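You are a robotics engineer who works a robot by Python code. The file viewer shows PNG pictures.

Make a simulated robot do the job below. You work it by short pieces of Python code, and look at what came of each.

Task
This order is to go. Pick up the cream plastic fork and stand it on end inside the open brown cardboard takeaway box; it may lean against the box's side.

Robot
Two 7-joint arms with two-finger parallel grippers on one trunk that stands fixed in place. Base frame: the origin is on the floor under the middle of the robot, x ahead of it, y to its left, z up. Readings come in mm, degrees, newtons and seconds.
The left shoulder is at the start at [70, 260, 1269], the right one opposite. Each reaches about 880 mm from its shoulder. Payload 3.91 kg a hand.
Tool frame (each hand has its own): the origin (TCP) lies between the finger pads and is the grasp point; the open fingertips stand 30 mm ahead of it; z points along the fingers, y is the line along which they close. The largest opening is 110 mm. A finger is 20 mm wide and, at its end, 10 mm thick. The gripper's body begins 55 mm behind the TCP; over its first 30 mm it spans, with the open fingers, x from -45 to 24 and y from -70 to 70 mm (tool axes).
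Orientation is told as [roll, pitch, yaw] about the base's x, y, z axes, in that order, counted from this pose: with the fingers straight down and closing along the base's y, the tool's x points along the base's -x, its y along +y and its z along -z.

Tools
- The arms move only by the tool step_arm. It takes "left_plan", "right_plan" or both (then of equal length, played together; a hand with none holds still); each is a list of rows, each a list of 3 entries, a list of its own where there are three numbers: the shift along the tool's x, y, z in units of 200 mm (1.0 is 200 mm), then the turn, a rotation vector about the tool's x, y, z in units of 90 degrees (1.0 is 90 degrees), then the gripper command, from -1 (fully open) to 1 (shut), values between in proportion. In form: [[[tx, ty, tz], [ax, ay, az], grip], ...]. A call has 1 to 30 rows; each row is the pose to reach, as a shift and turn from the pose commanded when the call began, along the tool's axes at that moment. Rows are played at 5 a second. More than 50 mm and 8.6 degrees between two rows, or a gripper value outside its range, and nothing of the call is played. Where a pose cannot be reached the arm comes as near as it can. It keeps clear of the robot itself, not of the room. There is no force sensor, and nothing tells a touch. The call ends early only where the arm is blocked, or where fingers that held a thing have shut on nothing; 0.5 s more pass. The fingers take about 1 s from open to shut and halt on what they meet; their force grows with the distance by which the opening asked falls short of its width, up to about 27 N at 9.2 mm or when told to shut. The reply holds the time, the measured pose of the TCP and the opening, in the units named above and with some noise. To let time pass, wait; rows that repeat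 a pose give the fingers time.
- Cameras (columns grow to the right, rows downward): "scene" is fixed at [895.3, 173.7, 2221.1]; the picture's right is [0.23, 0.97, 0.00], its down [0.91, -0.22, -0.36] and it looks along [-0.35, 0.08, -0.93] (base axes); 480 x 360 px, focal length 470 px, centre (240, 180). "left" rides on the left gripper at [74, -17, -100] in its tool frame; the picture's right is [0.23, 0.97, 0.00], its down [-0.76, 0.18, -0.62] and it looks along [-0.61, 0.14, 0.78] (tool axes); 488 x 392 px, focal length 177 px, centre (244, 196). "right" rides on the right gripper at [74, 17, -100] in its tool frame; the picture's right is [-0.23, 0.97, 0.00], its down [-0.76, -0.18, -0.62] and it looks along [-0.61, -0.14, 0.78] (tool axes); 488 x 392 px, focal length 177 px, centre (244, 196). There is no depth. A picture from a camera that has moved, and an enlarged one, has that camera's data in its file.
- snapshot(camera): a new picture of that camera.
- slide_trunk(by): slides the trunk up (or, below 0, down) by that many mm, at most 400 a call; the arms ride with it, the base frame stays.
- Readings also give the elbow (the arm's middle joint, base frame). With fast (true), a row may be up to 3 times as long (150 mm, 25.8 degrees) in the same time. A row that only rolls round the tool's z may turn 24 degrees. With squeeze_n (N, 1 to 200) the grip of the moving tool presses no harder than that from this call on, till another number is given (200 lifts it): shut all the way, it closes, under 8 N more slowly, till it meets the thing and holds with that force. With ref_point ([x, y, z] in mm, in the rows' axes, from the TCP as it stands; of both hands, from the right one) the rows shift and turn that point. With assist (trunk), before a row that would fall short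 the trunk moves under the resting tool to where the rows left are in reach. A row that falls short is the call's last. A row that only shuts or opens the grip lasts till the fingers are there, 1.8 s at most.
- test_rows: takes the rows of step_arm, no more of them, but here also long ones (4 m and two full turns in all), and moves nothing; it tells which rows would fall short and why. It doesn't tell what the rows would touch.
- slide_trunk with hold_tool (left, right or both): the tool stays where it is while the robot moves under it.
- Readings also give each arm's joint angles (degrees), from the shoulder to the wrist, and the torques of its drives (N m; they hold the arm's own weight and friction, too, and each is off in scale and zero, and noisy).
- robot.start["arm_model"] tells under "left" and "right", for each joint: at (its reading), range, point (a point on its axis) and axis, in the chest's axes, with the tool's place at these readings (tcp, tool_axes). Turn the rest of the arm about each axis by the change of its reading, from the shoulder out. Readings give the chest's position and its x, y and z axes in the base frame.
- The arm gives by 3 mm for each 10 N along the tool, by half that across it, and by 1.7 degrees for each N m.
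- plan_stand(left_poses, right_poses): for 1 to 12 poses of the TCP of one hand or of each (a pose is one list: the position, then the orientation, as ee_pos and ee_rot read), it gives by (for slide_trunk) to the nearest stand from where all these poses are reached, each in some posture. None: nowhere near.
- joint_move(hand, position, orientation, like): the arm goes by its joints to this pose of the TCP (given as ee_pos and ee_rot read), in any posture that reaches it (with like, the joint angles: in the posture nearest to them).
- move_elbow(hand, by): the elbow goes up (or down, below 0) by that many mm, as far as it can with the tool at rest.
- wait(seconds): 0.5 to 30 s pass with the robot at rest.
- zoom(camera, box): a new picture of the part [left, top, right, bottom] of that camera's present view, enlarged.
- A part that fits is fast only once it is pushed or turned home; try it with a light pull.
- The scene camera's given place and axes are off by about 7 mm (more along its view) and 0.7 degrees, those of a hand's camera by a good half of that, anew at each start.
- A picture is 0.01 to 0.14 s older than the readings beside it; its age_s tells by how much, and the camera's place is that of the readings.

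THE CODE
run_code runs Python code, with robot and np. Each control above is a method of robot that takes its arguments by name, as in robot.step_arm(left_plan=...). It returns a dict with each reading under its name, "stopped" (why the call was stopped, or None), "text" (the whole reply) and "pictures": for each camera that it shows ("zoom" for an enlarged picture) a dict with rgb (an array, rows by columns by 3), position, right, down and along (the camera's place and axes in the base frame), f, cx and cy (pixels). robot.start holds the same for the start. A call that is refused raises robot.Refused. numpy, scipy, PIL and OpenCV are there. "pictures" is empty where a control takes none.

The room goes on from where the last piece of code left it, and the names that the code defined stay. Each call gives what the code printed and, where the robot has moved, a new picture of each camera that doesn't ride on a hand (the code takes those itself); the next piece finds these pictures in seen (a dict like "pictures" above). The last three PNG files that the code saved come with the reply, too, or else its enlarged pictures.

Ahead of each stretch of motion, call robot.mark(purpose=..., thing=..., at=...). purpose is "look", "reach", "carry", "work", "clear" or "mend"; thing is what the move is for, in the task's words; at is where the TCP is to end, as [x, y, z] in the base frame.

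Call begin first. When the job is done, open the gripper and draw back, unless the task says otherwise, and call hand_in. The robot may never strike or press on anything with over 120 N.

Request:
begin()

```text
The code runs in /workdir/runs/start0.
time: 0.0
left_ee_pos: [397.8, 485.1, 1223.4]
left_ee_rot: [-0.1, 0.0, 0.0]
left_width: 109.9
left_joint angles: [-10.6, 136.8, 8.7, 113.1, -62.9, 38.8, 131.1]
left_joint torques: [11.0, 13.28, 5.72, -4.26, -0.02, 0.12, -0.07]
left_elbow: [151.3, 514.1, 1537.1]
right_ee_pos: [456.9, 0.6, 1234.8]
right_ee_rot: [0.0, 0.0, 0.0]
right_width: 110.1
right_joint angles: [135.7, -0.6, -109.8, 95.2, -64.9, 43.6, -172.5]
right_joint torques: [23.67, 6.72, 5.05, -4.09, 0.06, 0.05, 0.07]
right_elbow: [338.3, -227.4, 1532.4]
trunk travel left (down, up): [-779.0, 161.0]
chest position: [-0.1, 0.6, 1268.6]
chest axes: [[1.0, 0.0004, -0.0001], [-0.0004, 1.0, -0.0002], [0.0001, 0.0002, 1.0]]
at 0 s; pictures: scene
```

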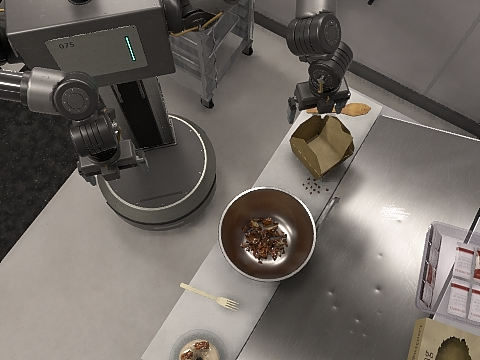

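```python
from PIL import Image
import json
print({k:v for k,v in robot.start.items() if k not in ('pictures','text')})
def show(p,name,scale=1):
    im=Image.fromarray(np.asarray(p['rgb']).astype(np.uint8))
    if scale!=1: im=im.resize((int(im.width*scale),int(im.height*scale)),Image.LANCZOS)
    im.save(name)
def meta(p): return {k:(np.round(v,4).tolist() if not isinstance(v,str) else v) for k,v in p.items() if k!='rgb'}
S=robot.start['pictures']['scene']; print(meta(S))
z1=robot.zoom(camera='scene',box=[165,255,255,335])['pictures']['zoom']; print(meta(z1),z1['rgb'].shape)
z2=robot.zoom(camera='scene',box=[275,95,375,195])['pictures']['zoom']; print(meta(z2),z2['rgb'].shape)
show(z1,'z1.png',2);show(z2,'z2.png',2);show(S,'s.png',3)
```

```text
{'stopped': None, 'time': 0.0, 'left_ee_pos': [397.8, 485.1, 1223.4], 'left_ee_rot': [-0.1, 0.0, 0.0], 'left_width': 109.9, 'left_joint angles': [-10.6, 136.8, 8.7, 113.1, -62.9, 38.8, 131.1], 'left_joint torques': [11.0, 13.28, 5.72, -4.26, -0.02, 0.12, -0.07], 'left_elbow': [151.3, 514.1, 1537.1], 'right_ee_pos': [456.9, 0.6, 1234.8], 'right_ee_rot': [0.0, 0.0, 0.0], 'right_width': 110.1, 'right_joint angles': [135.7, -0.6, -109.8, 95.2, -64.9, 43.6, -172.5], 'right_joint torques': [23.67, 6.72, 5.05, -4.09, 0.06, 0.05, 0.07], 'right_elbow': [338.3, -227.4, 1532.4], 'trunk travel left (down, up)': [-779.0, 161.0], 'chest position': [-0.1, 0.6, 1268.6], 'chest axes': [[1.0, 0.0004, -0.0001], [-0.0004, 1.0, -0.0002], [0.0001, 0.0002, 1.0]], 'arm_model': {'left': {'at': [-10.62, 136.77, 8.65, 113.1, -62.86, 38.84, 131.12], 'range': [[-66.0, 170.0], [-23.0, 147.0], [-147.0, 147.0], [2.0, 144.0], [-84.0, 84.0], [-115.0, 115.0], [-172.0, 172.0]], 'point': [[69.8, 187.5, 0.1], [69.8, 259.9, 0.1], [85.1, 337.6, 81.5], [151.3, 515.6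, 268.7], [366.5, 448.0, 205.7], [398.4, 484.7, 145.3], [398.4, 484.7, 90.3]], 'axis': [[0.0, -1.0, -0.0002], [0.9829, 0.0, -0.1841], [-0.1342, -0.6847, -0.7163], [0.0232, 0.7205, -0.6931], [-0.512, -0.5869, -0.6272], [-0.7535, 0.6574, 0.0001], [-0.0001, -0.0002, 1.0]], 'slides': [False, False, False, False, False, False, False], 'tcp': [398.4, 484.7, -44.7], 'tool_axes': [[-1.0, -0.0004, -0.0001], [-0.0004, 1.0, 0.0002], [0.0001, 0.0002, -1.0]]}, 'right': {'at': [135.66, -0.59, -109.79, 95.19, -64.87, 43.64, -172.46], 'range': [[-66.0, 170.0], [-23.0, 147.0], [-147.0, 147.0], [2.0, 144.0], [-84.0, 84.0], [-115.0, 115.0], [-172.0, 172.0]], 'point': [[69.8, -188.1, 0.0], [69.8, -260.4, 0.0], [149.1, -259.3, 81.2], [341.6, -227.4, 263.1], [403.5, -7.2, 213.2], [456.6, -0.1, 157.1], [456.6, -0.1, 102.1]], 'axis': [[0.0, -1.0, -0.0002], [0.7153, 0.0002, -0.6989], [0.6988, 0.0102, 0.7152], [-0.6754, 0.3385, 0.6551], [0.7173, 0.0953, 0.6903], [-0.1318, 0.9913, 0.0001], [0.0002, 0.0001, -1.0]], 'slides': [False, False, False, False, False, False, False], 'tcp': [456.6, -0.1, -32.9], 'tool_axes': [[-1.0, -0.0005, -0.0002], [-0.0005, 1.0, 0.0001], [0.0002, 0.0001, -1.0]]}}}
{'position': [895.3, 173.7, 2221.1], 'right': [0.2337, 0.9723, 0.0], 'down': [0.9084, -0.2184, -0.3566], 'along': [-0.3467, 0.0833, -0.9343], 'f': 470.1, 'cx': 240.0, 'cy': 180.0, 'age_s': 0.063}
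{'position': [895.3, 173.7, 2221.1], 'right': [0.2337, 0.9723, 0.0], 'down': [0.9084, -0.2184, -0.3566], 'along': [-0.3467, 0.0833, -0.9343], 'f': 2115.6, 'cx': 375.0, 'cy': -337.5, 'age_s': 0.063} (360, 480, 3)
{'position': [895.3, 173.7, 2221.1], 'right': [0.2337, 0.9723, 0.0], 'down': [0.9084, -0.2184, -0.3566], 'along': [-0.3467, 0.0833, -0.9343], 'f': 1692.5, 'cx': -66.0, 'cy': 306.0, 'age_s': 0.063} (360, 480, 3)
at 0 s; pictures: z1.png, z2.png, s.png
```

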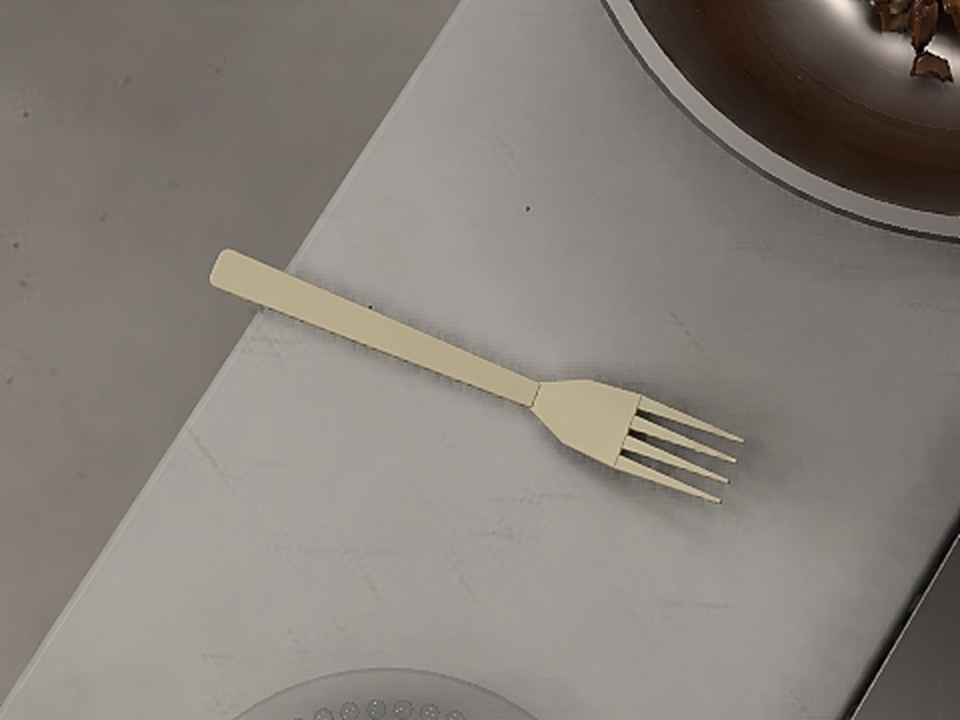

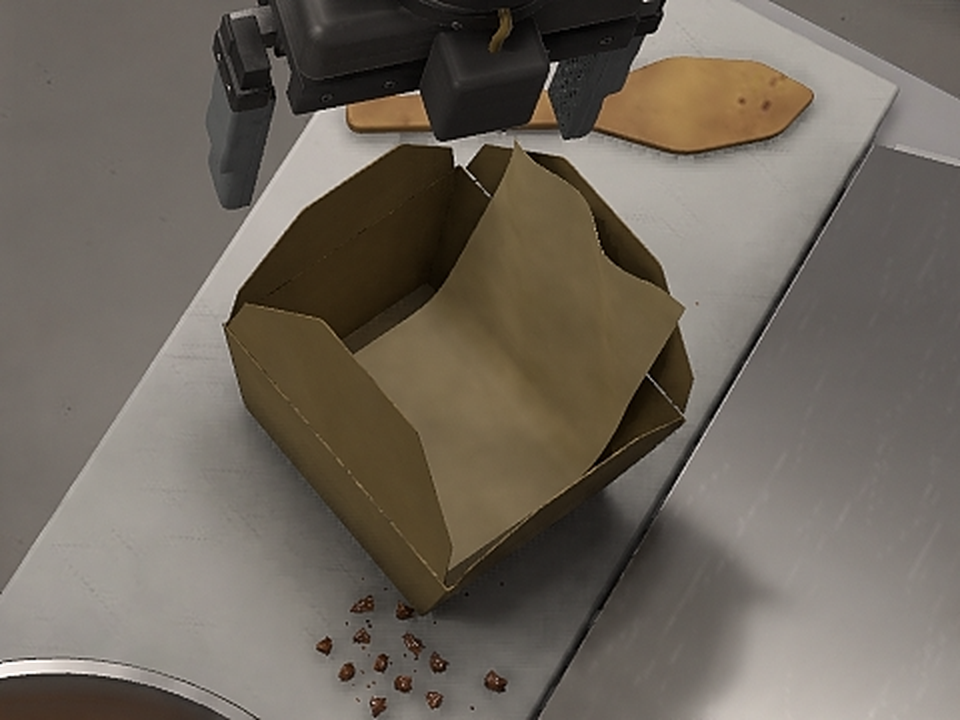

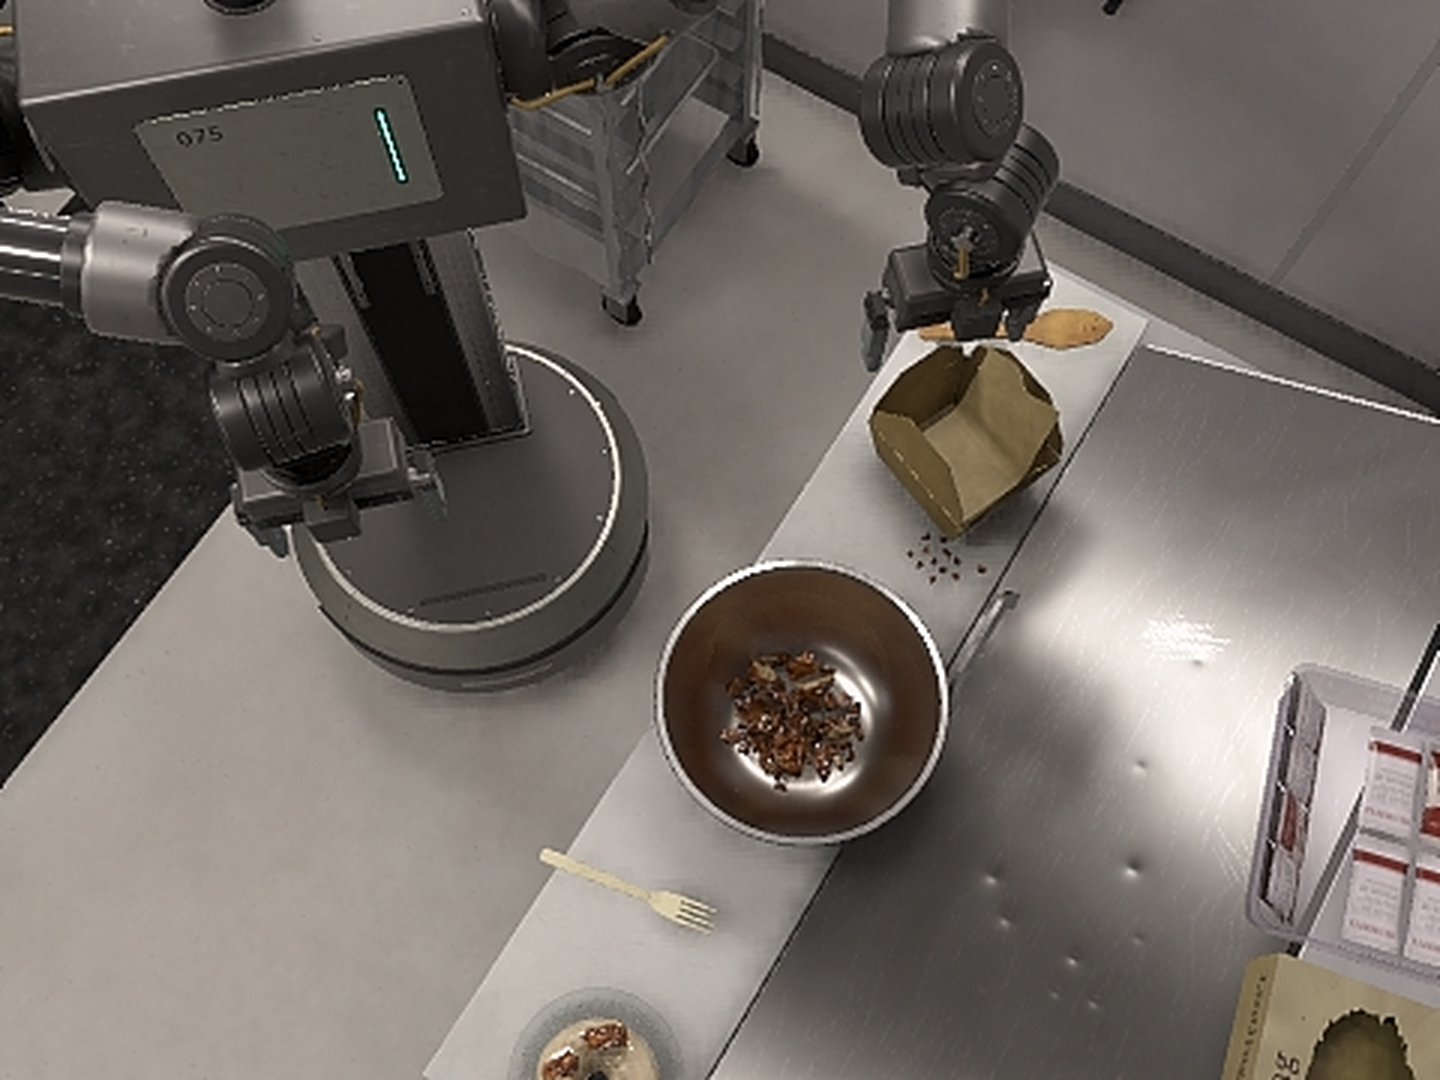

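```python
L0=robot.snapshot(camera='left')['pictures']['left']; R0=robot.snapshot(camera='right')['pictures']['right']
print(meta(L0));print(meta(R0))
show(L0,'L0.png',2.5);show(R0,'R0.png',2.5)
```

```text
{'position': [325.8, 468.2, 1323.7], 'right': [-0.2301, 0.9732, -0.0008], 'down': [0.7609, 0.1803, 0.6233], 'along': [0.6067, 0.1428, -0.782], 'f': 177.4, 'cx': 244.0, 'cy': 196.0, 'age_s': 0.074}
{'position': [384.0, 17.5, 1335.4], 'right': [0.2272, 0.9739, -0.0009], 'down': [0.7616, -0.1772, 0.6233], 'along': [0.6068, -0.1422, -0.782], 'f': 177.4, 'cx': 244.0, 'cy': 196.0, 'age_s': 0.093}
at 0 s; pictures: L0.png, R0.png
```

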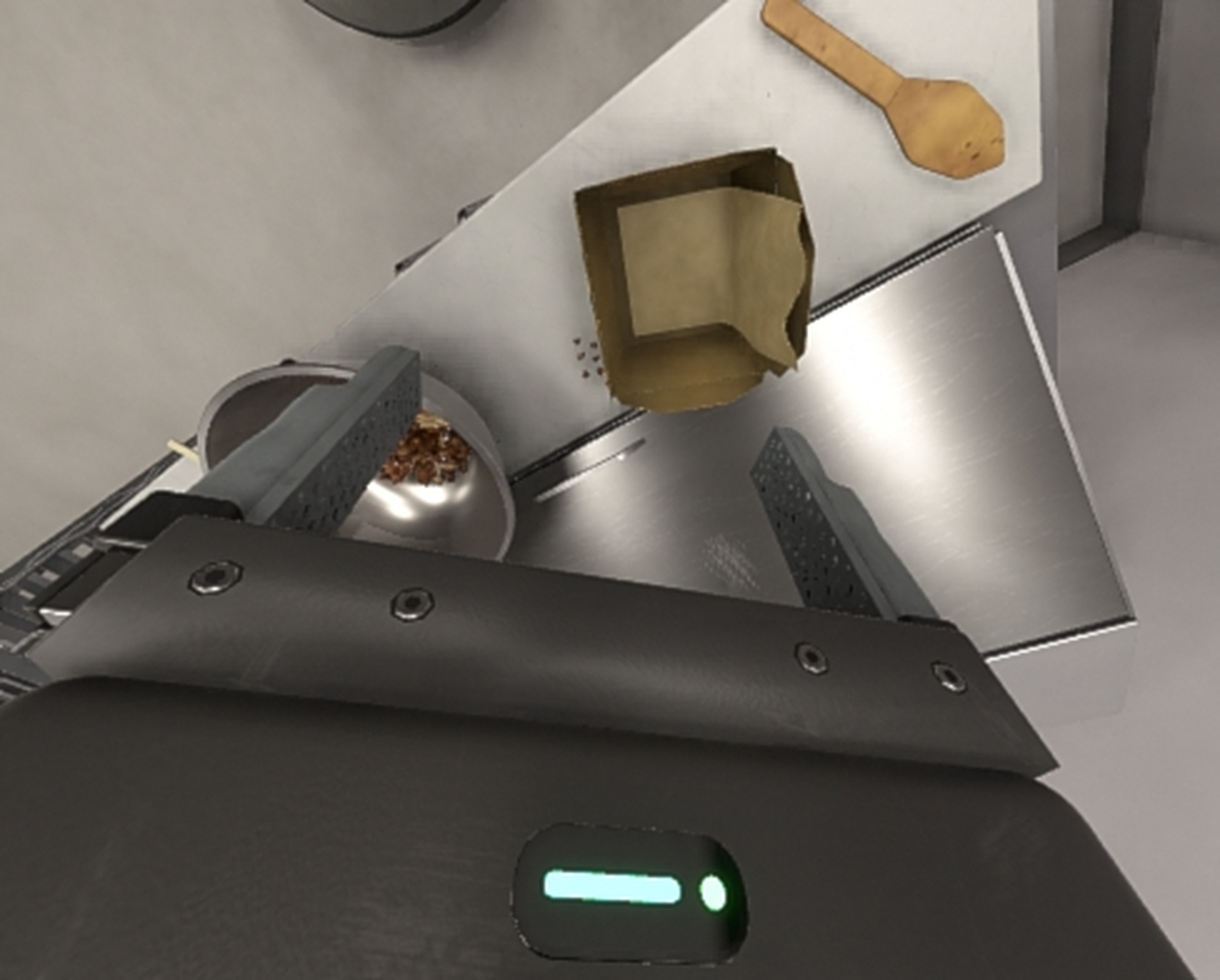

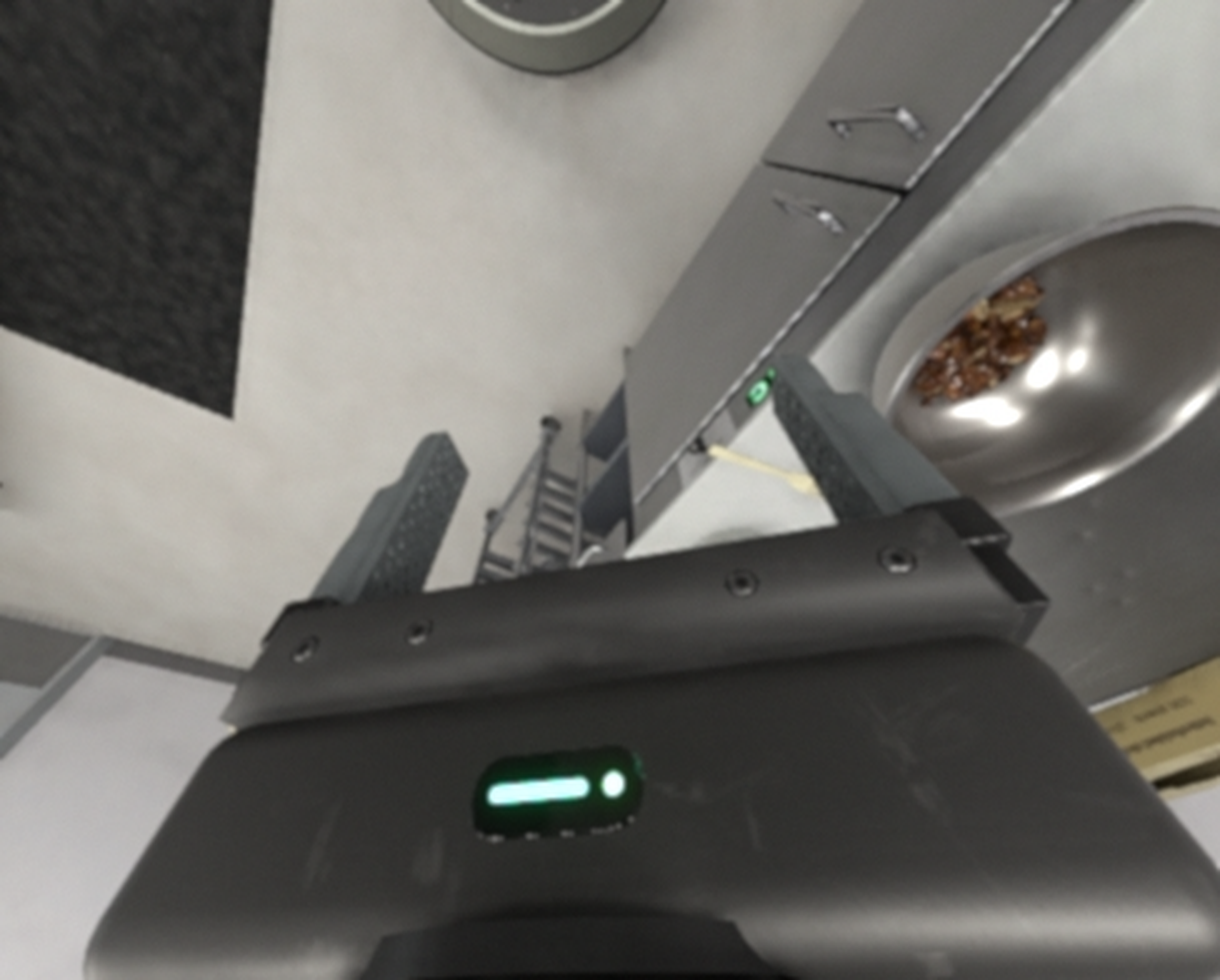

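```python
zl=robot.zoom(camera='left',box=[210,45,350,175])['pictures']['zoom']; print(meta(zl),zl['rgb'].shape)
zr=robot.zoom(camera='right',box=[265,145,345,215])['pictures']['zoom']; print(meta(zr),zr['rgb'].shape)
zl2=robot.zoom(camera='left',box=[290,0,430,110])['pictures']['zoom']; print(meta(zl2),zl2['rgb'].shape)
show(zl,'zl.png',2);show(zr,'zr.png',2);show(zl2,'zl2.png',2)
```

```text
{'position': [325.8, 468.2, 1323.7], 'right': [-0.2301, 0.9732, -0.0008], 'down': [0.7609, 0.1803, 0.6233], 'along': [0.6067, 0.1428, -0.782], 'f': 534.9, 'cx': 135.4, 'cy': 455.3, 'age_s': 0.074} (392, 488, 3)
{'position': [384.0, 17.5, 1335.4], 'right': [0.2272, 0.9739, -0.0009], 'down': [0.7616, -0.1772, 0.6233], 'along': [0.6068, -0.1422, -0.782], 'f': 993.3, 'cx': -97.6, 'cy': 285.6, 'age_s': 0.093} (392, 488, 3)
{'position': [325.8, 468.2, 1323.7], 'right': [-0.2301, 0.9732, -0.0008], 'down': [0.7609, 0.1803, 0.6233], 'along': [0.6067, 0.1428, -0.782], 'f': 618.3, 'cx': -160.3, 'cy': 683.2, 'age_s': 0.074} (392, 488, 3)
at 0 s; pictures: zl.png, zr.png, zl2.png
```

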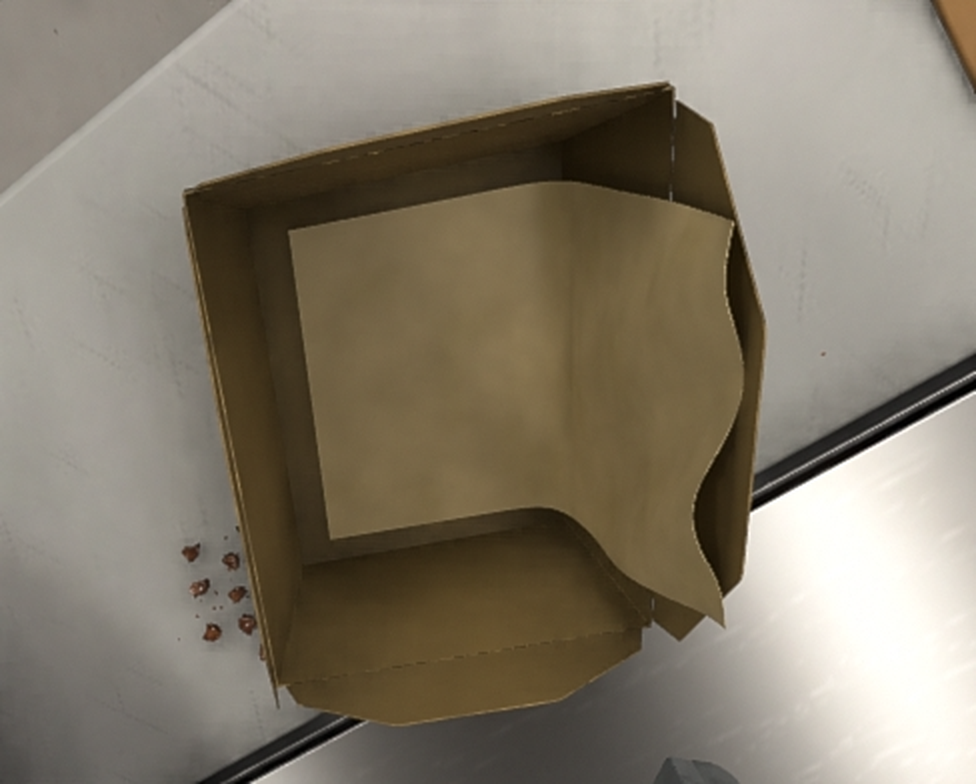

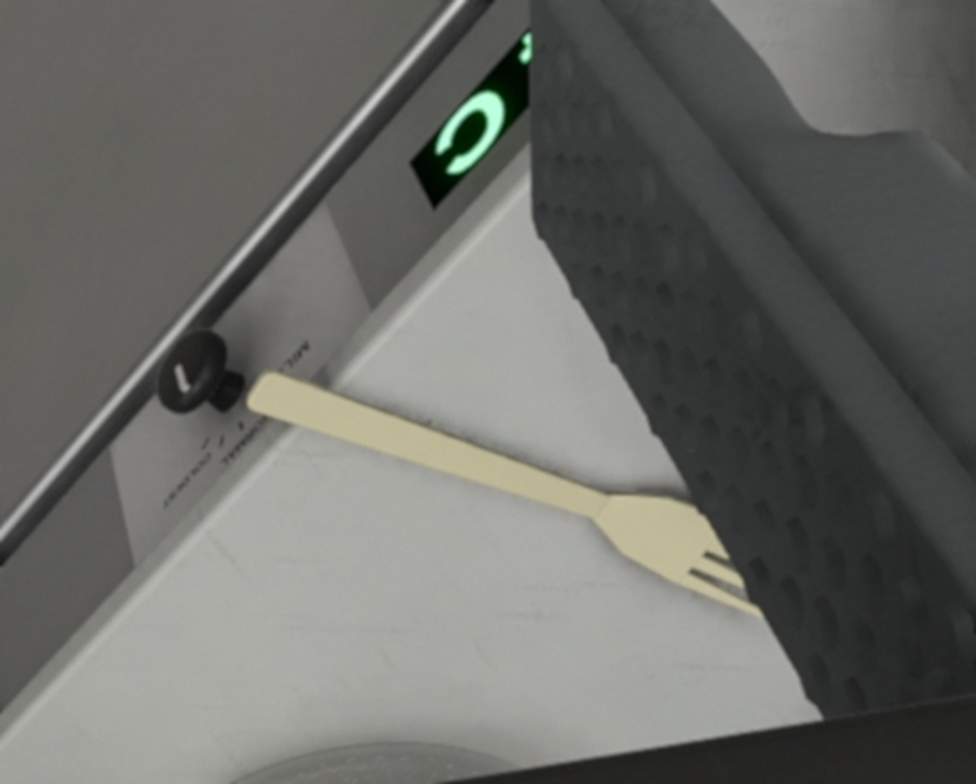

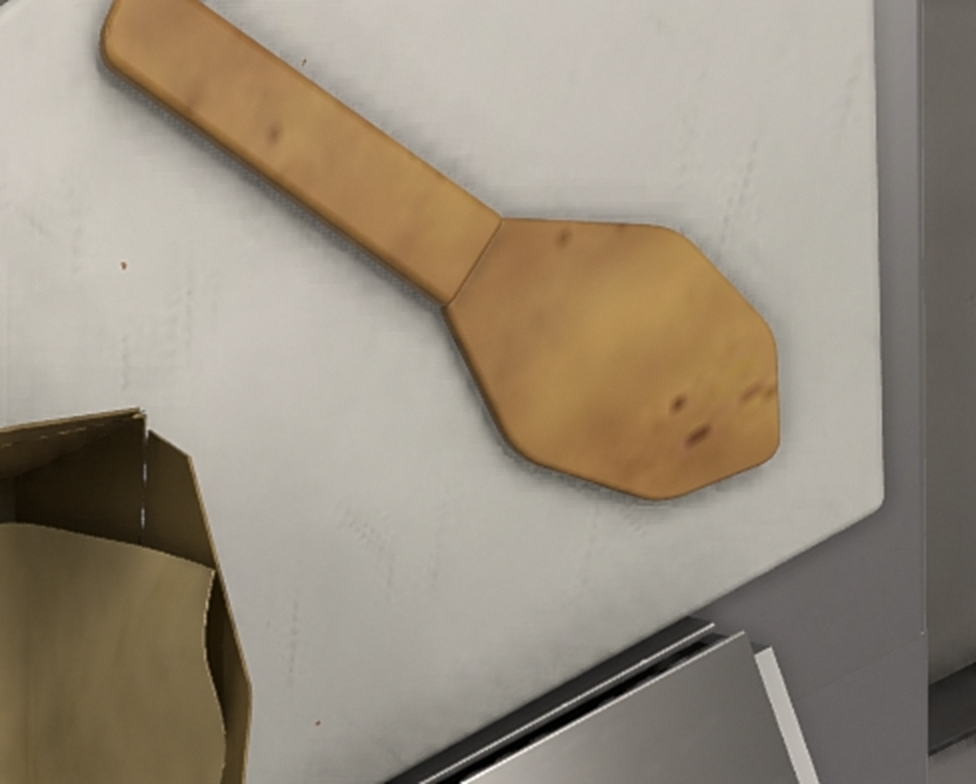

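```python
def ray(p,u,v,s=2):
    u=u/s;v=v/s
    d=np.array(p['along'])+np.array(p['right'])*(u-p['cx'])/p['f']+np.array(p['down'])*(v-p['cy'])/p['f']
    return np.array(p['position'],float),d/np.linalg.norm(d)
def tri(*rs):
    A=np.zeros((3,3));b=np.zeros(3)
    for o,d in rs:
        M=np.eye(3)-np.outer(d,d);A+=M;b+=M@o
    x=np.linalg.solve(A,b)
    return x,[float(np.linalg.norm(np.cross(x-o,d))) for o,d in rs]
def onz(r,z):
    o,d=r;return o+d*(z-o[2])/d[2]
def proj(p,X,s=2):
    v=np.array(X,float)-np.array(p['position']);w=v@np.array(p['along'])
    return np.array([p['cx']+p['f']*(v@np.array(p['right']))/w,p['cy']+p['f']*(v@np.array(p['down']))/w])*s
np.set_printoptions(precision=1,suppress=True)
for n,a,b in [('end',(219,268),(257,389)),('neck',(536,394),(604,506)),('speck',(370,306),(430,423)),('tineroot',(615,467),(678,583))]:
    print(n,*tri(ray(z1,*a),ray(zr,*b)))
for n,a,b in [('A',(226,325),(188,195)),('B',(458,167),(671,88)),('C',(685,420),(650,625)),('D',(446,590),(277,685)),('p1',(517,142),(732,222)),('p2',(685,308),(725,627)),('fB',(428,284),(562,145)),('speck',(697,303),(823,354)),('cr',(324,646),(190,551)),('cr',(361,636),(231,561))]:
    print(n,*tri(ray(z2,*a),ray(zl,*b)))
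print('spoon',*tri(ray(z2,742,101),ray(zl2,678,404)))
print('corner',*tri(ray(z2,897,88),ray(zl2,883,504)))
print('end3',*tri(ray(z1,219,268),ray(zr,257,389),ray(L0,168,442,2.5)))
```

```text
end [672.9  63.2 923.9] [1.3148769289411608, 1.3148769289410835]
neck [731.3 148.1 921.7] [1.1232607425474703, 1.1232607425474257]
speck [694.3 105.  922. ] [1.1296373432734708, 1.1296373432734788]
tineroot [758.  166.2 926.2] [0.978258604948875, 0.9782586049489514]
A [356.4 452.2 998.1] [1.8101960968115671, 1.8101960968114692]
B [309.1 562.3 998.4] [0.7758089870273338, 0.7758089870275025]
C [436.9 618.1 996.4] [1.6515713788990114, 1.6515713788988589]
D [484.6 505.5 996.4] [2.273766786405631, 2.273766786405742]
p1 [ 329.9  570.3 1052.4] [0.22833822231127202, 0.2283382223115769]
p2 [ 413.6  611.9 1053.3] [1.19713646744084, 1.1971364674408718]
fB [325.4 556.9 926.4] [1.3990283759842301, 1.3990283759840803]
speck [359.2 665.9 924.2] [1.2108745467049067, 1.2108745467048136]
cr [473.  469.3 925.1] [2.562685379184765, 2.5626853791847695]
cr [472.7 484.9 926.6] [2.594345143811953, 2.5943451438118488]
spoon [272.6 714.1 927.3] [0.6306799861226936, 0.630679986122752]
corner [277.9 785.9 920.3] [1.7500444738221508, 1.7500444738221357]
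end3 [676.2  65.2 922.9] [4.574511305271666, 2.4467466408680467, 6.2923340270967865]
at 0 s; pictures: none, as the robot has not moved
```

```python
from scipy.optimize import least_squares
from scipy.spatial.transform import Rotation as Rot
ZT=921
e1=onz(ray(z1,459,0),ZT);e2=onz(ray(z1,0,708),ZT);e3=onz(ray(z2,0,592),ZT);e4=onz(ray(z2,315,115),ZT)
print('edge',e1,e2,e3,e4, np.degrees(np.arctan2(*(e2-e4)[[1,0]])))
print('edge from left',onz(ray(zl,0,195),ZT),onz(ray(zl,235,0),ZT))
print('tines',onz(ray(z1,744,440),931),onz(ray(z1,721,501),931))
print('end w',onz(ray(z1,233,249),924),onz(ray(z1,214,288),924))
print('neck w',onz(ray(z1,540,382),924),onz(ray(z1,531,407),924))
for n,uv in dict(A=(248,210),B=(562,145),C=(560,522),D=(302,567)).items(): print('floor',n,onz(ray(zl,*uv),924))
for n,uv in dict(pa=(289,230),pd=(330,539)).items(): print('paper',n,onz(ray(zl,*uv),926))
# flaps
def epi(pa,uva,pb,zs): 
    for z in zs: 
        X=onz(ray(pa,*uva),z);print('   ',X,proj(pb,X))
for n,uv in dict(AB1=(303,209),AB2=(401,145),AB3=(452,148),AD1=(325,318),AD2=(419,433),AD0=(245,303)).items():
    print(n);epi(z2,uv,zl,[1020,1030,1040,1050])
# bowl
sp=[(657,700),(800,561),(950,700),(810,846),(700,603),(905,600),(700,800),(910,800)]
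lp=[(198,440),(260,368),(470,405),(514,510)]
rp=[(1180,208),(1060,245),(888,430),(1050,505)]
def res(x):
    r=[]
    for P,pts,s in((S,sp,3),(L0,lp,2.5),(R0,rp,2.5)):
        for uv in pts: r.append(np.linalg.norm(onz(ray(P,*uv,s),x[2])[:2]-x[:2])-x[3])
    return r
o=least_squares(res,[610,290,1030,125]);print('bowl',o.x,np.array(o.fun))
f1=robot.zoom(camera='left',box=[280,160,380,260])['pictures']['zoom'];show(f1,'f1.png',2)
f2=robot.zoom(camera='left',box=[50,125,190,225])['pictures']['zoom'];show(f2,'f2.png',2)
f3=robot.zoom(camera='scene',box=[283,105,363,185])['pictures']['zoom'];show(f3,'f3.png',2)
```

```text
edge [609.5 149.6 921. ] [782.5 -24.8 921. ] [417.  344.6 921. ] [233.1 533.  921. ] -45.437607523135014
edge from left [378.2 392.9 921. ] [315.6 454.9 921. ]
tines [760.2 204.3 931. ] [775.7 193.6 931. ]
end w [668.6  67.1 924. ] [678.7  59.3 924. ]
neck w [728.8 149.  924. ] [735.3 144.8 924. ]
floor A [363.8 469.5 924. ]
floor B [325.6 558.9 924. ]
floor C [432.  603.1 924. ]
floor D [470.5 514.3 924. ]
paper pa [365.9 483.3 926. ]
paper pd [457.1 521.6 926. ]
AB1
    [ 323.2  489.2 1020. ] [366.   70.9]
    [ 327.9  486.6 1030. ] [351.4  94.8]
    [ 332.7  483.9 1040. ] [336.1 119.8]
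    [ 337.5  481.3 1050. ] [320.1 146. ]
AB2
    [ 304.7  535.4 1020. ] [592.7  28.2]
    [ 309.6  532.4 1030. ] [581.   51.9]
    [ 314.5  529.4 1040. ] [568.9  76.8]
    [ 319.4  526.4 1050. ] [556.1 102.9]
AB3
    [ 310.8  554.9 1020. ] [662.   88.1]
    [ 315.6  551.7 1030. ] [651.7 112. ]
    [ 320.5  548.5 1040. ] [640.9 137.1]
    [ 325.4  545.3 1050. ] [629.6 163.3]
AD1
    [ 371.4  484.2 1020. ] [292.2 303.6]
    [ 375.7  481.6 1030. ] [278.2 327.8]
    [ 380.1  479.  1040. ] [263.7 353.2]
    [ 384.4  476.5 1050. ] [248.5 379.6]
AD2
    [ 427.3  505.8 1020. ] [318.2 540.6]
    [ 431.2  503.  1030. ] [306.2 564.6]
    [ 435.1  500.3 1040. ] [293.8 589.4]
    [ 439.   497.5 1050. ] [280.8 615.3]
AD0
    [ 357.7  455.4 1020. ] [188.9 208.8]
    [ 362.2  453.1 1030. ] [172.9 233. ]
    [ 366.7  450.8 1040. ] [156.2 258.3]
    [ 371.2  448.4 1050. ] [138.7 284.7]
bowl [ 612.3  319.2 1024.8  126.4] [ 3.8  0.7 -1.6  0.9  1.2  0.8  1.6 -3.   2.1 -4.2 11.1 -0.4 -5.6 -5.5
 -1.  -0.8]
at 0 s; pictures: f1.png, f2.png, f3.png
```

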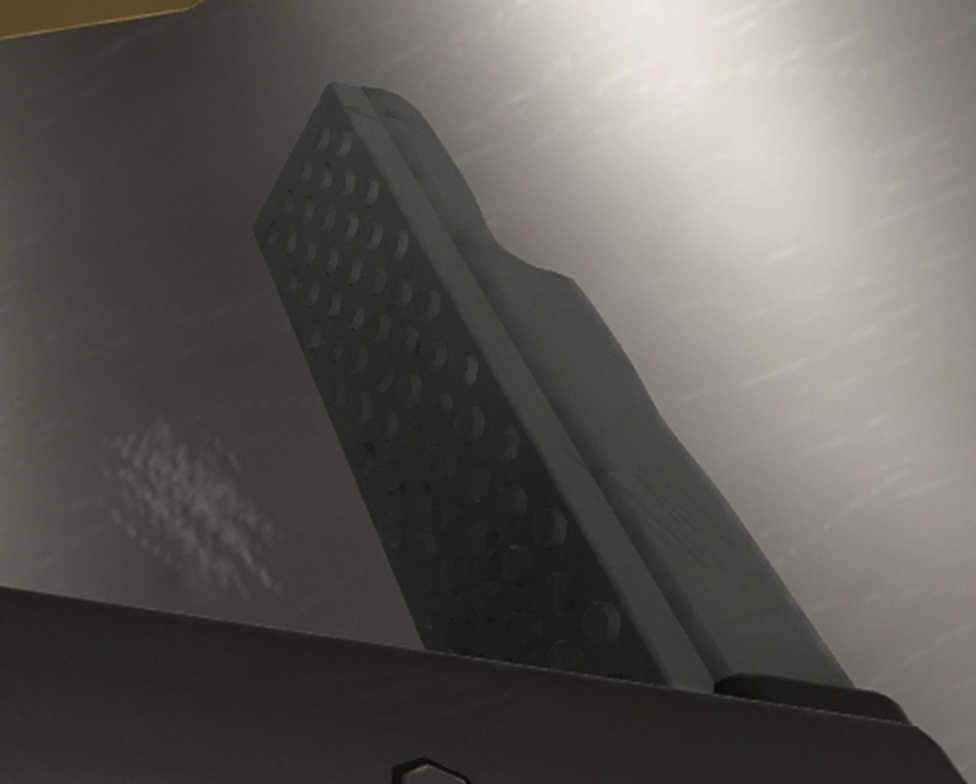

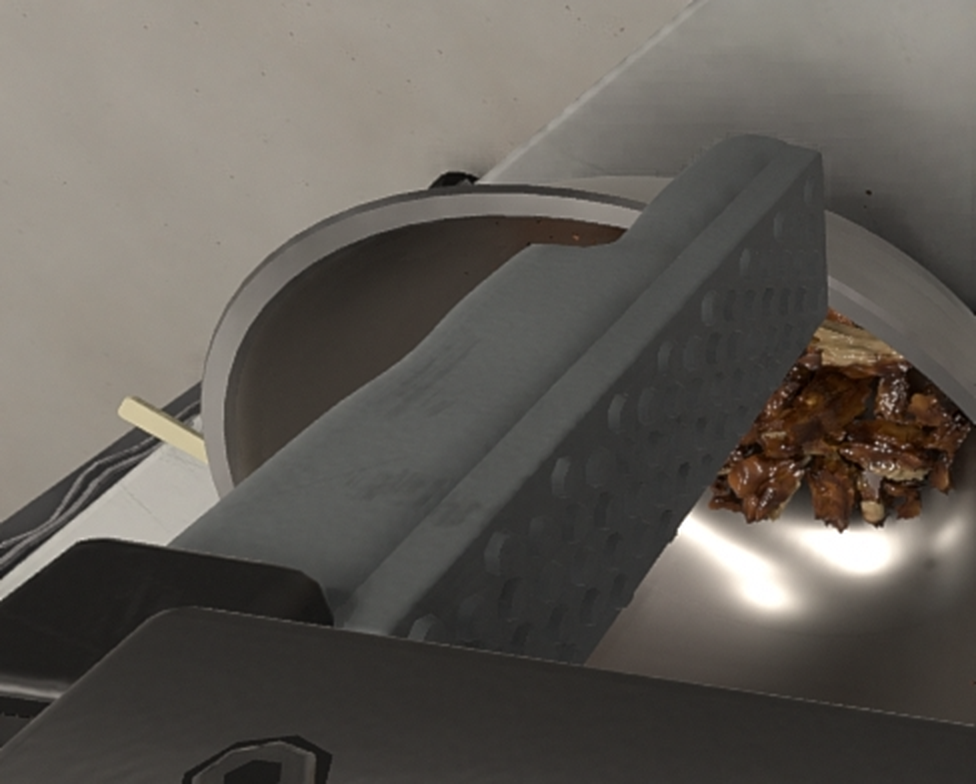

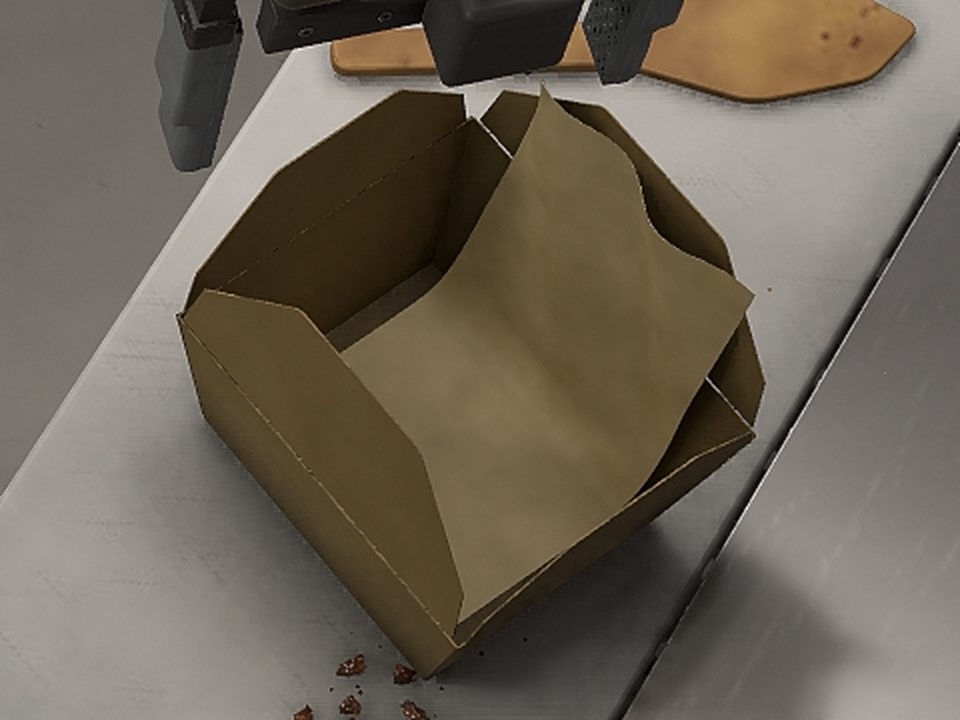

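```python
R_0=np.diag([-1.,1,-1])
def Rof(rpy): return Rot.from_euler('xyz',rpy,degrees=True).as_matrix()@R_0
def rpy(R): return Rot.from_matrix(R@R_0).as_euler('xyz',degrees=True)
def toolR(az,th):
    a=np.radians(az);t=np.radians(th);u=np.array([np.cos(a),np.sin(a),0]);k=np.array([0,0,1.])
    z=np.sin(t)*u-np.cos(t)*k;x=-np.cos(t)*u-np.sin(t)*k
    return np.c_[x,np.cross(z,x),z]
def row(p0,Rr,p,R,g):
    return [(Rr.T@(np.array(p)-p0)/200).tolist(),(Rot.from_matrix(Rr.T@R).as_rotvec(degrees=True)/90).tolist(),float(g)]
def gw(w): return 1-2*w/110
st=robot.start
pL=np.array(st['left_ee_pos']);RL=Rof(st['left_ee_rot']);pR=np.array(st['right_ee_pos']);RR=Rof(st['right_ee_rot'])
for c in [(10,55,30),(-10,55,30)]: print(c,proj(f1,pL+RL@np.array(c)))
for c in [(10,-55,30),(-10,-55,30)]: print(c,proj(f2,pL+RL@np.array(c)))
print('cam in tool',RL.T@(np.array(L0['position'])-pL))
for th in (40,50,60):
    Rg=toolR(55.3,th);u=np.array([np.cos(np.radians(55.3)),np.sin(np.radians(55.3)),0])
    pg=np.array([673.5,63.2,923.])+u*14-Rg[:,2]*30
    Rp=toolR(23.3,th-76);pp=np.array([335,510,1095.])
    print(th,pg,rpy(Rg),rpy(Rp))
    r=robot.test_rows(left_plan=[row(pL,RL,pg-Rg[:,2]*80,Rg,0),row(pL,RL,pg,Rg,0),row(pL,RL,pg+[-30,0,200],Rg,0),row(pL,RL,pp+[0,0,170],Rp,0),row(pL,RL,pp,Rp,0)],
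       right_plan=[row(pR,RR,[380,-330,1235],RR,-1)]*5)
    print(r['text'])
    print(robot.plan_stand(left_poses=[list(pg)+list(rpy(Rg)),list(pp)+list(rpy(Rp))])['text'])
```

```text
(10, 55, 30) [331.3  86. ]
(-10, 55, 30) [253.  231.3]
(10, -55, 30) [879.  161.3]
(-10, -55, 30) [879.4 321.4]
cam in tool [  72.   -17.1 -100.3]
40 [670.5  58.9 946. ] [  0.  -40.   55.3] [ 0.  36.  23.3]
left hand would fall short: row 1, 2, 3, 4, 5 (row 1: joint 7 at its end (1 is at the shoulder); short by 419.0 mm and 50.0 degrees; another posture of the arm reaches the last pose; with assist the robot looks for a place from which the rows are in reach)
right hand would fall short: row 1, 2, 3, 4, 5 (row 1: joint 3, 7 at its end (1 is at the shoulder); short by 141.0 mm and 0.0 degrees; another posture of the arm reaches the last pose; with assist the robot looks for a place from which the rows are in reach)
by: 0.0
50 [668.4  55.8 942.3] [ -0.  -50.   55.3] [ 0.  26.  23.3]
left hand would fall short: row 1, 2, 3, 4 (row 1: joint 7 at its end (1 is at the shoulder); short by 440.0 mm and 55.0 degrees; another posture of the arm reaches the last pose; with assist the robot looks for a place from which the rows are in reach)
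right hand would fall short: row 1, 2, 3, 4, 5 (row 1: joint 3, 7 at its end (1 is at the shoulder); short by 141.0 mm and 0.0 degrees; another posture of the arm reaches the last pose; with assist the robot looks for a place from which the rows are in reach)
by: 0.0
60 [666.7  53.4 938. ] [  0.  -60.   55.3] [ 0.  16.  23.3]
left hand would fall short: row 1, 2, 3, 4 (row 1: joint 5, 7 at its end (1 is at the shoulder); short by 456.0 mm and 61.0 degrees; another posture of the arm reaches the last pose; with assist the robot looks for a place from which the rows are in reach)
right hand would fall short: row 1, 2, 3, 4, 5 (row 1: joint 3, 7 at its end (1 is at the shoulder); short by 141.0 mm and 0.0 degrees; another posture of the arm reaches the last pose; with assist the robot looks for a place from which the rows are in reach)
by: 0.0
at 0 s; pictures: scene
```

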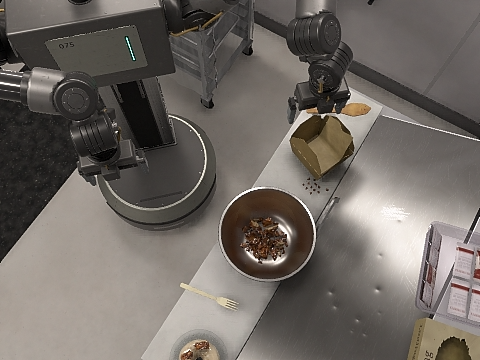

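```python
AM=st['arm_model']
chest=np.array(st['chest position'])
def fk(h,q,ch=None,full=False):
    m=AM[h];ch=chest if ch is None else ch
    R=np.eye(3);t=np.zeros(3);pts=[];axs=[]
    for i in range(7):
        a=np.array(m['axis'][i]);a=a/np.linalg.norm(a);p=np.array(m['point'][i])
        pts.append(R@p+t+ch);axs.append(R@a)
        an=np.radians(q[i]-m['at'][i]);K=np.array([[0,-a[2],a[1]],[a[2],0,-a[0]],[-a[1],a[0],0]])
        Ri=np.eye(3)+np.sin(an)*K+(1-np.cos(an))*K@K
        t=R@(p-Ri@p)+t;R=R@Ri
    P=R@np.array(m['tcp'])+t+ch;RT=R@np.array(m['tool_axes']).T
    return (P,RT,np.array(pts),np.array(axs)) if full else (P,RT)
def ik(h,p,R,q0,ch=None,it=60):
    lo,hi=np.array(AM[h]['range']).T;q=np.clip(np.array(q0,float),lo,hi)
    for _ in range(it):
        P,RT,pts,axs=fk(h,q,ch,True)
        e=np.r_[(p-P)/300,Rot.from_matrix(R@RT.T).as_rotvec()]
        if np.linalg.norm(e)<1e-3: return q,True
        J=np.r_[np.cross(axs,P-pts).T/300,axs.T]
        dq=J.T@np.linalg.solve(J@J.T+1e-3*np.eye(6),e)
        bl=((q<=lo)&(dq<0))|((q>=hi)&(dq>0))
        if bl.any():
            J[:,bl]=0;dq=J.T@np.linalg.solve(J@J.T+1e-3*np.eye(6),e)
        dq=np.degrees(dq);dq*=min(1,20/max(1e-9,abs(dq).max()))
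        q=np.clip(q+dq,lo,hi)
    return q,False
rng=np.random.default_rng(0)
def sols(h,p,R,n=60,ch=None):
    lo,hi=np.array(AM[h]['range']).T;out=[]
    for _ in range(n):
        q,ok=ik(h,p,R,rng.uniform(lo,hi),ch)
        if ok and all(abs(q-o).max()>25 for o in out): out.append(q)
    return out
FL=np.diag([-1.,-1,1])
th=50
Rg=toolR(55.3,th);pg=np.array([673.5,63.2,923.])+u*14-Rg[:,2]*30
for h in('left','right'):
  for nm,F in(('cam below',np.eye(3)),('cam above',FL)):
    print(h,nm,'grasp')
    for q in sols(h,pg,Rg@F): print('   ',q,fk(h,q,full=True)[2][3])
for nm,F in(('cam below',np.eye(3)),('cam above',FL)):
    print('left',nm,'place')
    for q in sols('left',np.array([335,510,1095.]),toolR(23.3,th-76)@F): print('   ',q,fk('left',q,full=True)[2][3])
```

```text
left cam below grasp
    [ 57.7 -22.9 -72.3  25.1  67.9 -92.1  42.1] [ 359.6   86.  1096.5]
    [  57.7   -8.4  -67.5   53.7    1.8 -105.9  101.5] [ 389.1  177.  1081.1]
    [ 73.6 -23.  -71.8  14.  -71.2 -76.9 169.8] [ 395.6   85.7 1182.7]
    [  58.    -9.7  -58.6   51.   -25.6 -105.7  122.9] [ 391.   170.6 1087.4]
    [  58.6  -10.4  -76.8   49.3   32.3 -105.5   77.4] [ 386.6  162.8 1083.7]
left cam above grasp
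    [  57.9   -8.5  -70.4   53.3   10.8 -106.   -85.5] [ 388.7  175.6 1081.1]
    [  59.2  -11.3  -54.9   47.   -39.  -105.2  -46. ] [ 393.4  161.8 1096.5]
    [ 73.6 -23.  -71.8  14.  -71.2 -76.9 -10.2] [ 395.6   85.7 1182.7]
    [  57.7  -23.   -72.2   25.    67.9  -92.  -137.9] [ 359.5   85.7 1096.6]
right cam below grasp
    [ 62.3  10.4 -68.9  70.  -40.3 -19.5  65.7] [ 409.1 -299.8 1103. ]
    [  84.     9.3 -114.6   73.5  -14.5   -7.1   97.8] [ 444.3 -293.4 1216.4]
    [ 38.6 -15.4   0.2  66.9 -53.1 -59.9   7.2] [ 321.7 -159.2 1002.9]
    [ 45.2  -2.3 -25.7  66.5 -54.6 -42.2  33.4] [ 357.6 -231.1 1022.6]
right cam above grasp
    [ 72.9  12.  -91.1  72.1 -28.8 -12.  -98.9] [ 429.5 -307.9 1157.1]
    [  96.4   -1.3 -146.6   73.8    8.1   -6.1  -57.8] [ 448.2 -234.3 1284.8]
    [ 36.7 -22.3  10.6  68.7 -46.2 -67.4 171. ] [ 304.8 -121.6 1004.3]
    [  40.6  -10.3   -8.9   66.3  -55.2  -53.5 -162.2] [ 334.9 -187.3 1006.6]
    [  53.3    5.8  -48.2   68.1  -48.8  -29.1 -129.1] [ 385.7 -275.1 1058.6]
left cam below place
    [-32.5 124.4  13.  106.9 -75.8  42.  140.6] [ 213.   568.8 1437.8]
    [-30.5 142.4 -12.9 110.  -40.4  49.1 149.9] [ 245.8  496.9 1508. ]
    [141.4  20.1 144.1 111.2   1.1  51.5 162.5] [ 307.2  407.5 1526. ]
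    [130.5  10.1 126.5 110.5  32.7  50.  172. ] [ 361.5  351.6 1494. ]
left cam above place
    [-35.5 120.1  21.5 105.9 -83.8  39.5 -40.9] [ 209.2  582.  1414.8]
    [-29.9 138.1  -7.4 109.5 -49.3  47.9 -32.6] [ 235.4  516.3 1495.2]
    [105.9   2.9  94.2 106.   83.   39.8   4.9] [ 432.3  310.4 1369.9]
    [134.3  12.9 132.2 110.9  22.8  50.8 -10.9] [ 344.4  367.3 1508.1]
    [121.6   5.7 114.3 109.1  53.1  47.2  -2.1] [ 394.7  326.3 1453.7]
    [142.8  22.  147.  111.2  -4.2  51.5 -19.2] [ 298.6  418.2 1527.4]
at 0 s; pictures: none, as the robot has not moved
```

```python
import time
t0=time.time()
for th in (0,20,35):
    Rg=toolR(55.3,th);pg=np.array([673.5,63.2,918.])+u*8-Rg[:,2]*30
    print(th,'grasp')
    for q in sols('left',pg,Rg@FL,40): print('   ',q,fk('left',q,full=True)[2][3])
    for nm,az,tt,top in(('AB n in',23.3,th-76,[318,502,1080]),('CD n in',203.3,th-76,[474,567,1080]),('AB n out',203.3,th-106,[318,502,1080])):
        Rp=toolR(az,tt);pp=np.array(top)-Rp[:,2]*22
        print(th,nm)
        for q in sols('left',pp,Rp@FL,25): print('   ',q,fk('left',q,full=True)[2][3])
print(time.time()-t0)
for tt in (45,60,75,90):
    R=toolR(100,tt)
    print(tt,robot.plan_stand(right_poses=[[385,445,1090]+list(rpy(R))])['text'],robot.plan_stand(right_poses=[[385,445,1090]+list(rpy(R@FL))])['text'])
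```

```text
0 grasp
    [  93.   -14.4 -145.3   32.6  -54.1   46.5   26.6] [ 432.8  149.8 1262.6]
    [ 66.4 -11.5   0.6  26.3 -59.6 -96.  -54.9] [ 422.   185.5 1148.5]
    [  59.9  -16.9  -20.4   38.2   46.6 -103.2 -146. ] [ 395.1  140.5 1114.1]
    [ 93.  -20.4 147.   32.3  54.4  46.5 119.2] [ 431.2  144.4 1261.9]
    [  54.8  -14.4  -11.    49.8    3.4 -105.9 -109.9] [ 385.7  161.  1083.2]
0 AB n in
    [ 99.7  11.5 141.   79.1 -40.8 108.3 -74.3] [ 435.4  355.3 1307.3]
    [110.3  19.9 147.   82.4   1.3 103.2 -23.9] [ 407.   405.1 1366.1]
    [-66.  144.2 -21.9  78.2  46.5 110.9  33.3] [ 355.7  491.  1364.7]
0 CD n in
    [ -61.5  146.6  -11.5  132.3  -70.1 -100.6 -117.7] [ 358.9  473.9 1391.1]
    [ 11.8  16.4  60.1 132.4 -78.6 -53.   62.4] [157.5 393.  923.9]
    [ -9.9  32.9  40.5 132.4 -40.1 -53.   62.3] [ 40.4 483.1 962.5]
    [ 105.5   95.1 -147.   132.3   46.3  -53.    62.4] [  60.   638.9 1239.2]
    [ 163.1  139.6 -145.6  132.3  -26.2  -53.    62.3] [ 13.4 518.9 996.3]
    [-50.1 109.3 -18.9 132.4  82.5 -53.   62.4] [ 177.4  620.9 1320.5]
    [  52.9   -8.6   70.8  132.4   59.3 -100.6 -117.8] [ 377.7  233.  1048.4]
    [  89.4   -5.8  117.7  132.4    4.2 -100.6 -117.8] [ 448.8  249.5 1250.4]
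0 AB n out
    [-39.9   4.1  34.8 139.9   4.1  -1.3  24. ] [-151.9  305.4  963.7]
    [-50.5  31.9   5.1 140.6  47.8   0.7  18.8] [-157.2  462.9 1041.3]
    [-47.3  52.  -19.2 141.7  77.4   4.1  16. ] [ -87.5  552.6 1083.9]
    [ 11.2 -15.  107.  141.7 -79.1   4.3  33.3] [133.3 191.1 900.8]
    [ -9.2 -16.1  80.  140.6 -50.5   0.9  30.6] [ 16.  185.  900.5]
20 grasp
    [  93.9  -21.1 -147.    38.2  -62.4   28.8   31.8] [ 417.7  108.6 1266.3]
    [  52.6  -10.7  -32.2   56.8   -2.8 -105.4  -93.3] [ 378.6  174.1 1065.6]
    [ 83.  -22.3 107.5   2.   75.2  38.8 159.7] [ 427.3  144.3 1215.6]
    [  61.5  -23.   -35.6   27.8   72.   -91.2 -160.2] [ 381.8   96.1 1128.2]
20 AB n in
    [124.   20.5 147.   93.5   0.5  83.9 -19.8] [ 373.2  409.  1442. ]
    [112.2  20.1 126.1  83.1  82.7  79.4  38.2] [ 397.7  414.  1382.9]
20 CD n in
    [116.1  15.7 115.5 130.9  83.7 -47.5 137.1] [ 395.7  390.1 1414. ]
    [ 154.8   99.7 -147.   131.   -63.4  -47.1  132.2] [  73.   636.4 1215.1]
    [154.1  46.1 147.  131.2  18.  -46.6 135.1] [ 202.1  545.  1482.6]
    [ 13.2 101.8 -28.6 131.1 -33.9 -46.7 133.1] [  81.9  634.  1336.1]
    [  55.    -8.4   79.4  131.2  -23.4 -105.5  -44.8] [ 383.3  235.6 1056.1]
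    [ 63.3  94.9 -68.  131.1 -47.5 -46.9 132.8] [  71.5  640.  1280.9]
    [-66.   85.   66.1 131.1 -53.8 -47.  132.6] [  70.4  640.  1255.3]
    [  11.8   40.3    6.7  130.9   83.  -106.3  -48.3] [158.4 508.3 995.1]
    [ 121.9   95.4 -120.9  131.   -54.8  -47.   132.5] [  70.4  639.7 1250.5]
    [-13.3  75.9  26.8 131.  -70.7 -47.3 132. ] [  78.6  631.  1186.1]
20 AB n out
35 grasp
    [ 79.1 -23.  -78.1   8.7 -77.2 -52.1  -8.2] [ 401.4   84.9 1211.4]
    [  55.    -8.8  -55.9   55.9   16.7 -105.3  -98.5] [ 382.7  177.3 1070.5]
    [  56.8  -11.8  -63.2   48.8   44.8 -104.6 -121.3] [ 382.7  156.2 1080.7]
    [  58.8  -23.   -54.4   28.    72.4  -91.2 -150.8] [ 368.7   89.6 1108.7]
    [  55.7  -10.6  -39.3   52.1  -35.3 -105.1  -58.1] [ 387.6  171.4 1081.2]
35 AB n in
    [107.3   7.6 103.7  95.4  84.   55.6  17.1] [ 426.1  340.7 1372.4]
    [-41.8 146.8 -12.7 101.  -44.3  65.3 -38.6] [ 300.8  473.3 1482. ]
    [125.7  13.1 129.7 101.8  34.7  66.4  -2.8] [ 376.1  369.2 1464.8]
    [133.2  19.6 144.5 103.    2.8  68.  -17.3] [ 342.3  404.2 1490.6]
    [-44.5 133.3   9.9  96.2 -79.3  57.4 -52.7] [ 276.3  531.9 1435.4]
35 CD n in
    [ -9.1 101.8   6.3 124.7 -59.3 -27.4 146.3] [ 112.9  630.2 1343.6]
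    [-26.7 145.5 -31.5 125.5   5.2 -24.7 154.6] [ 229.2  488.3 1527.2]
    [-66.   92.6  75.  124.2 -74.6 -29.  144.8] [ 115.8  637.2 1280.4]
    [ 111.8   87.4 -102.7  124.2  -74.7  -29.   144.8] [ 115.9  637.2 1280. ]
    [ 75.4  87.3 -64.5 124.1 -77.1 -29.3 144.6] [ 117.5  637.2 1270.2]
    [131.9  13.3 124.5 125.   46.  -26.3 159.9] [ 351.2  372.4 1497.7]
35 AB n out
3.7092196941375732
45 by: None by: None
60 by: None by: None
75 by: None by: None
solution.py:74: UserWarning: Gimbal lock detected. Setting third angle to zero since it is not possible to uniquely determine all angles.
90 by: None by: None
at 0 s; pictures: scene
```

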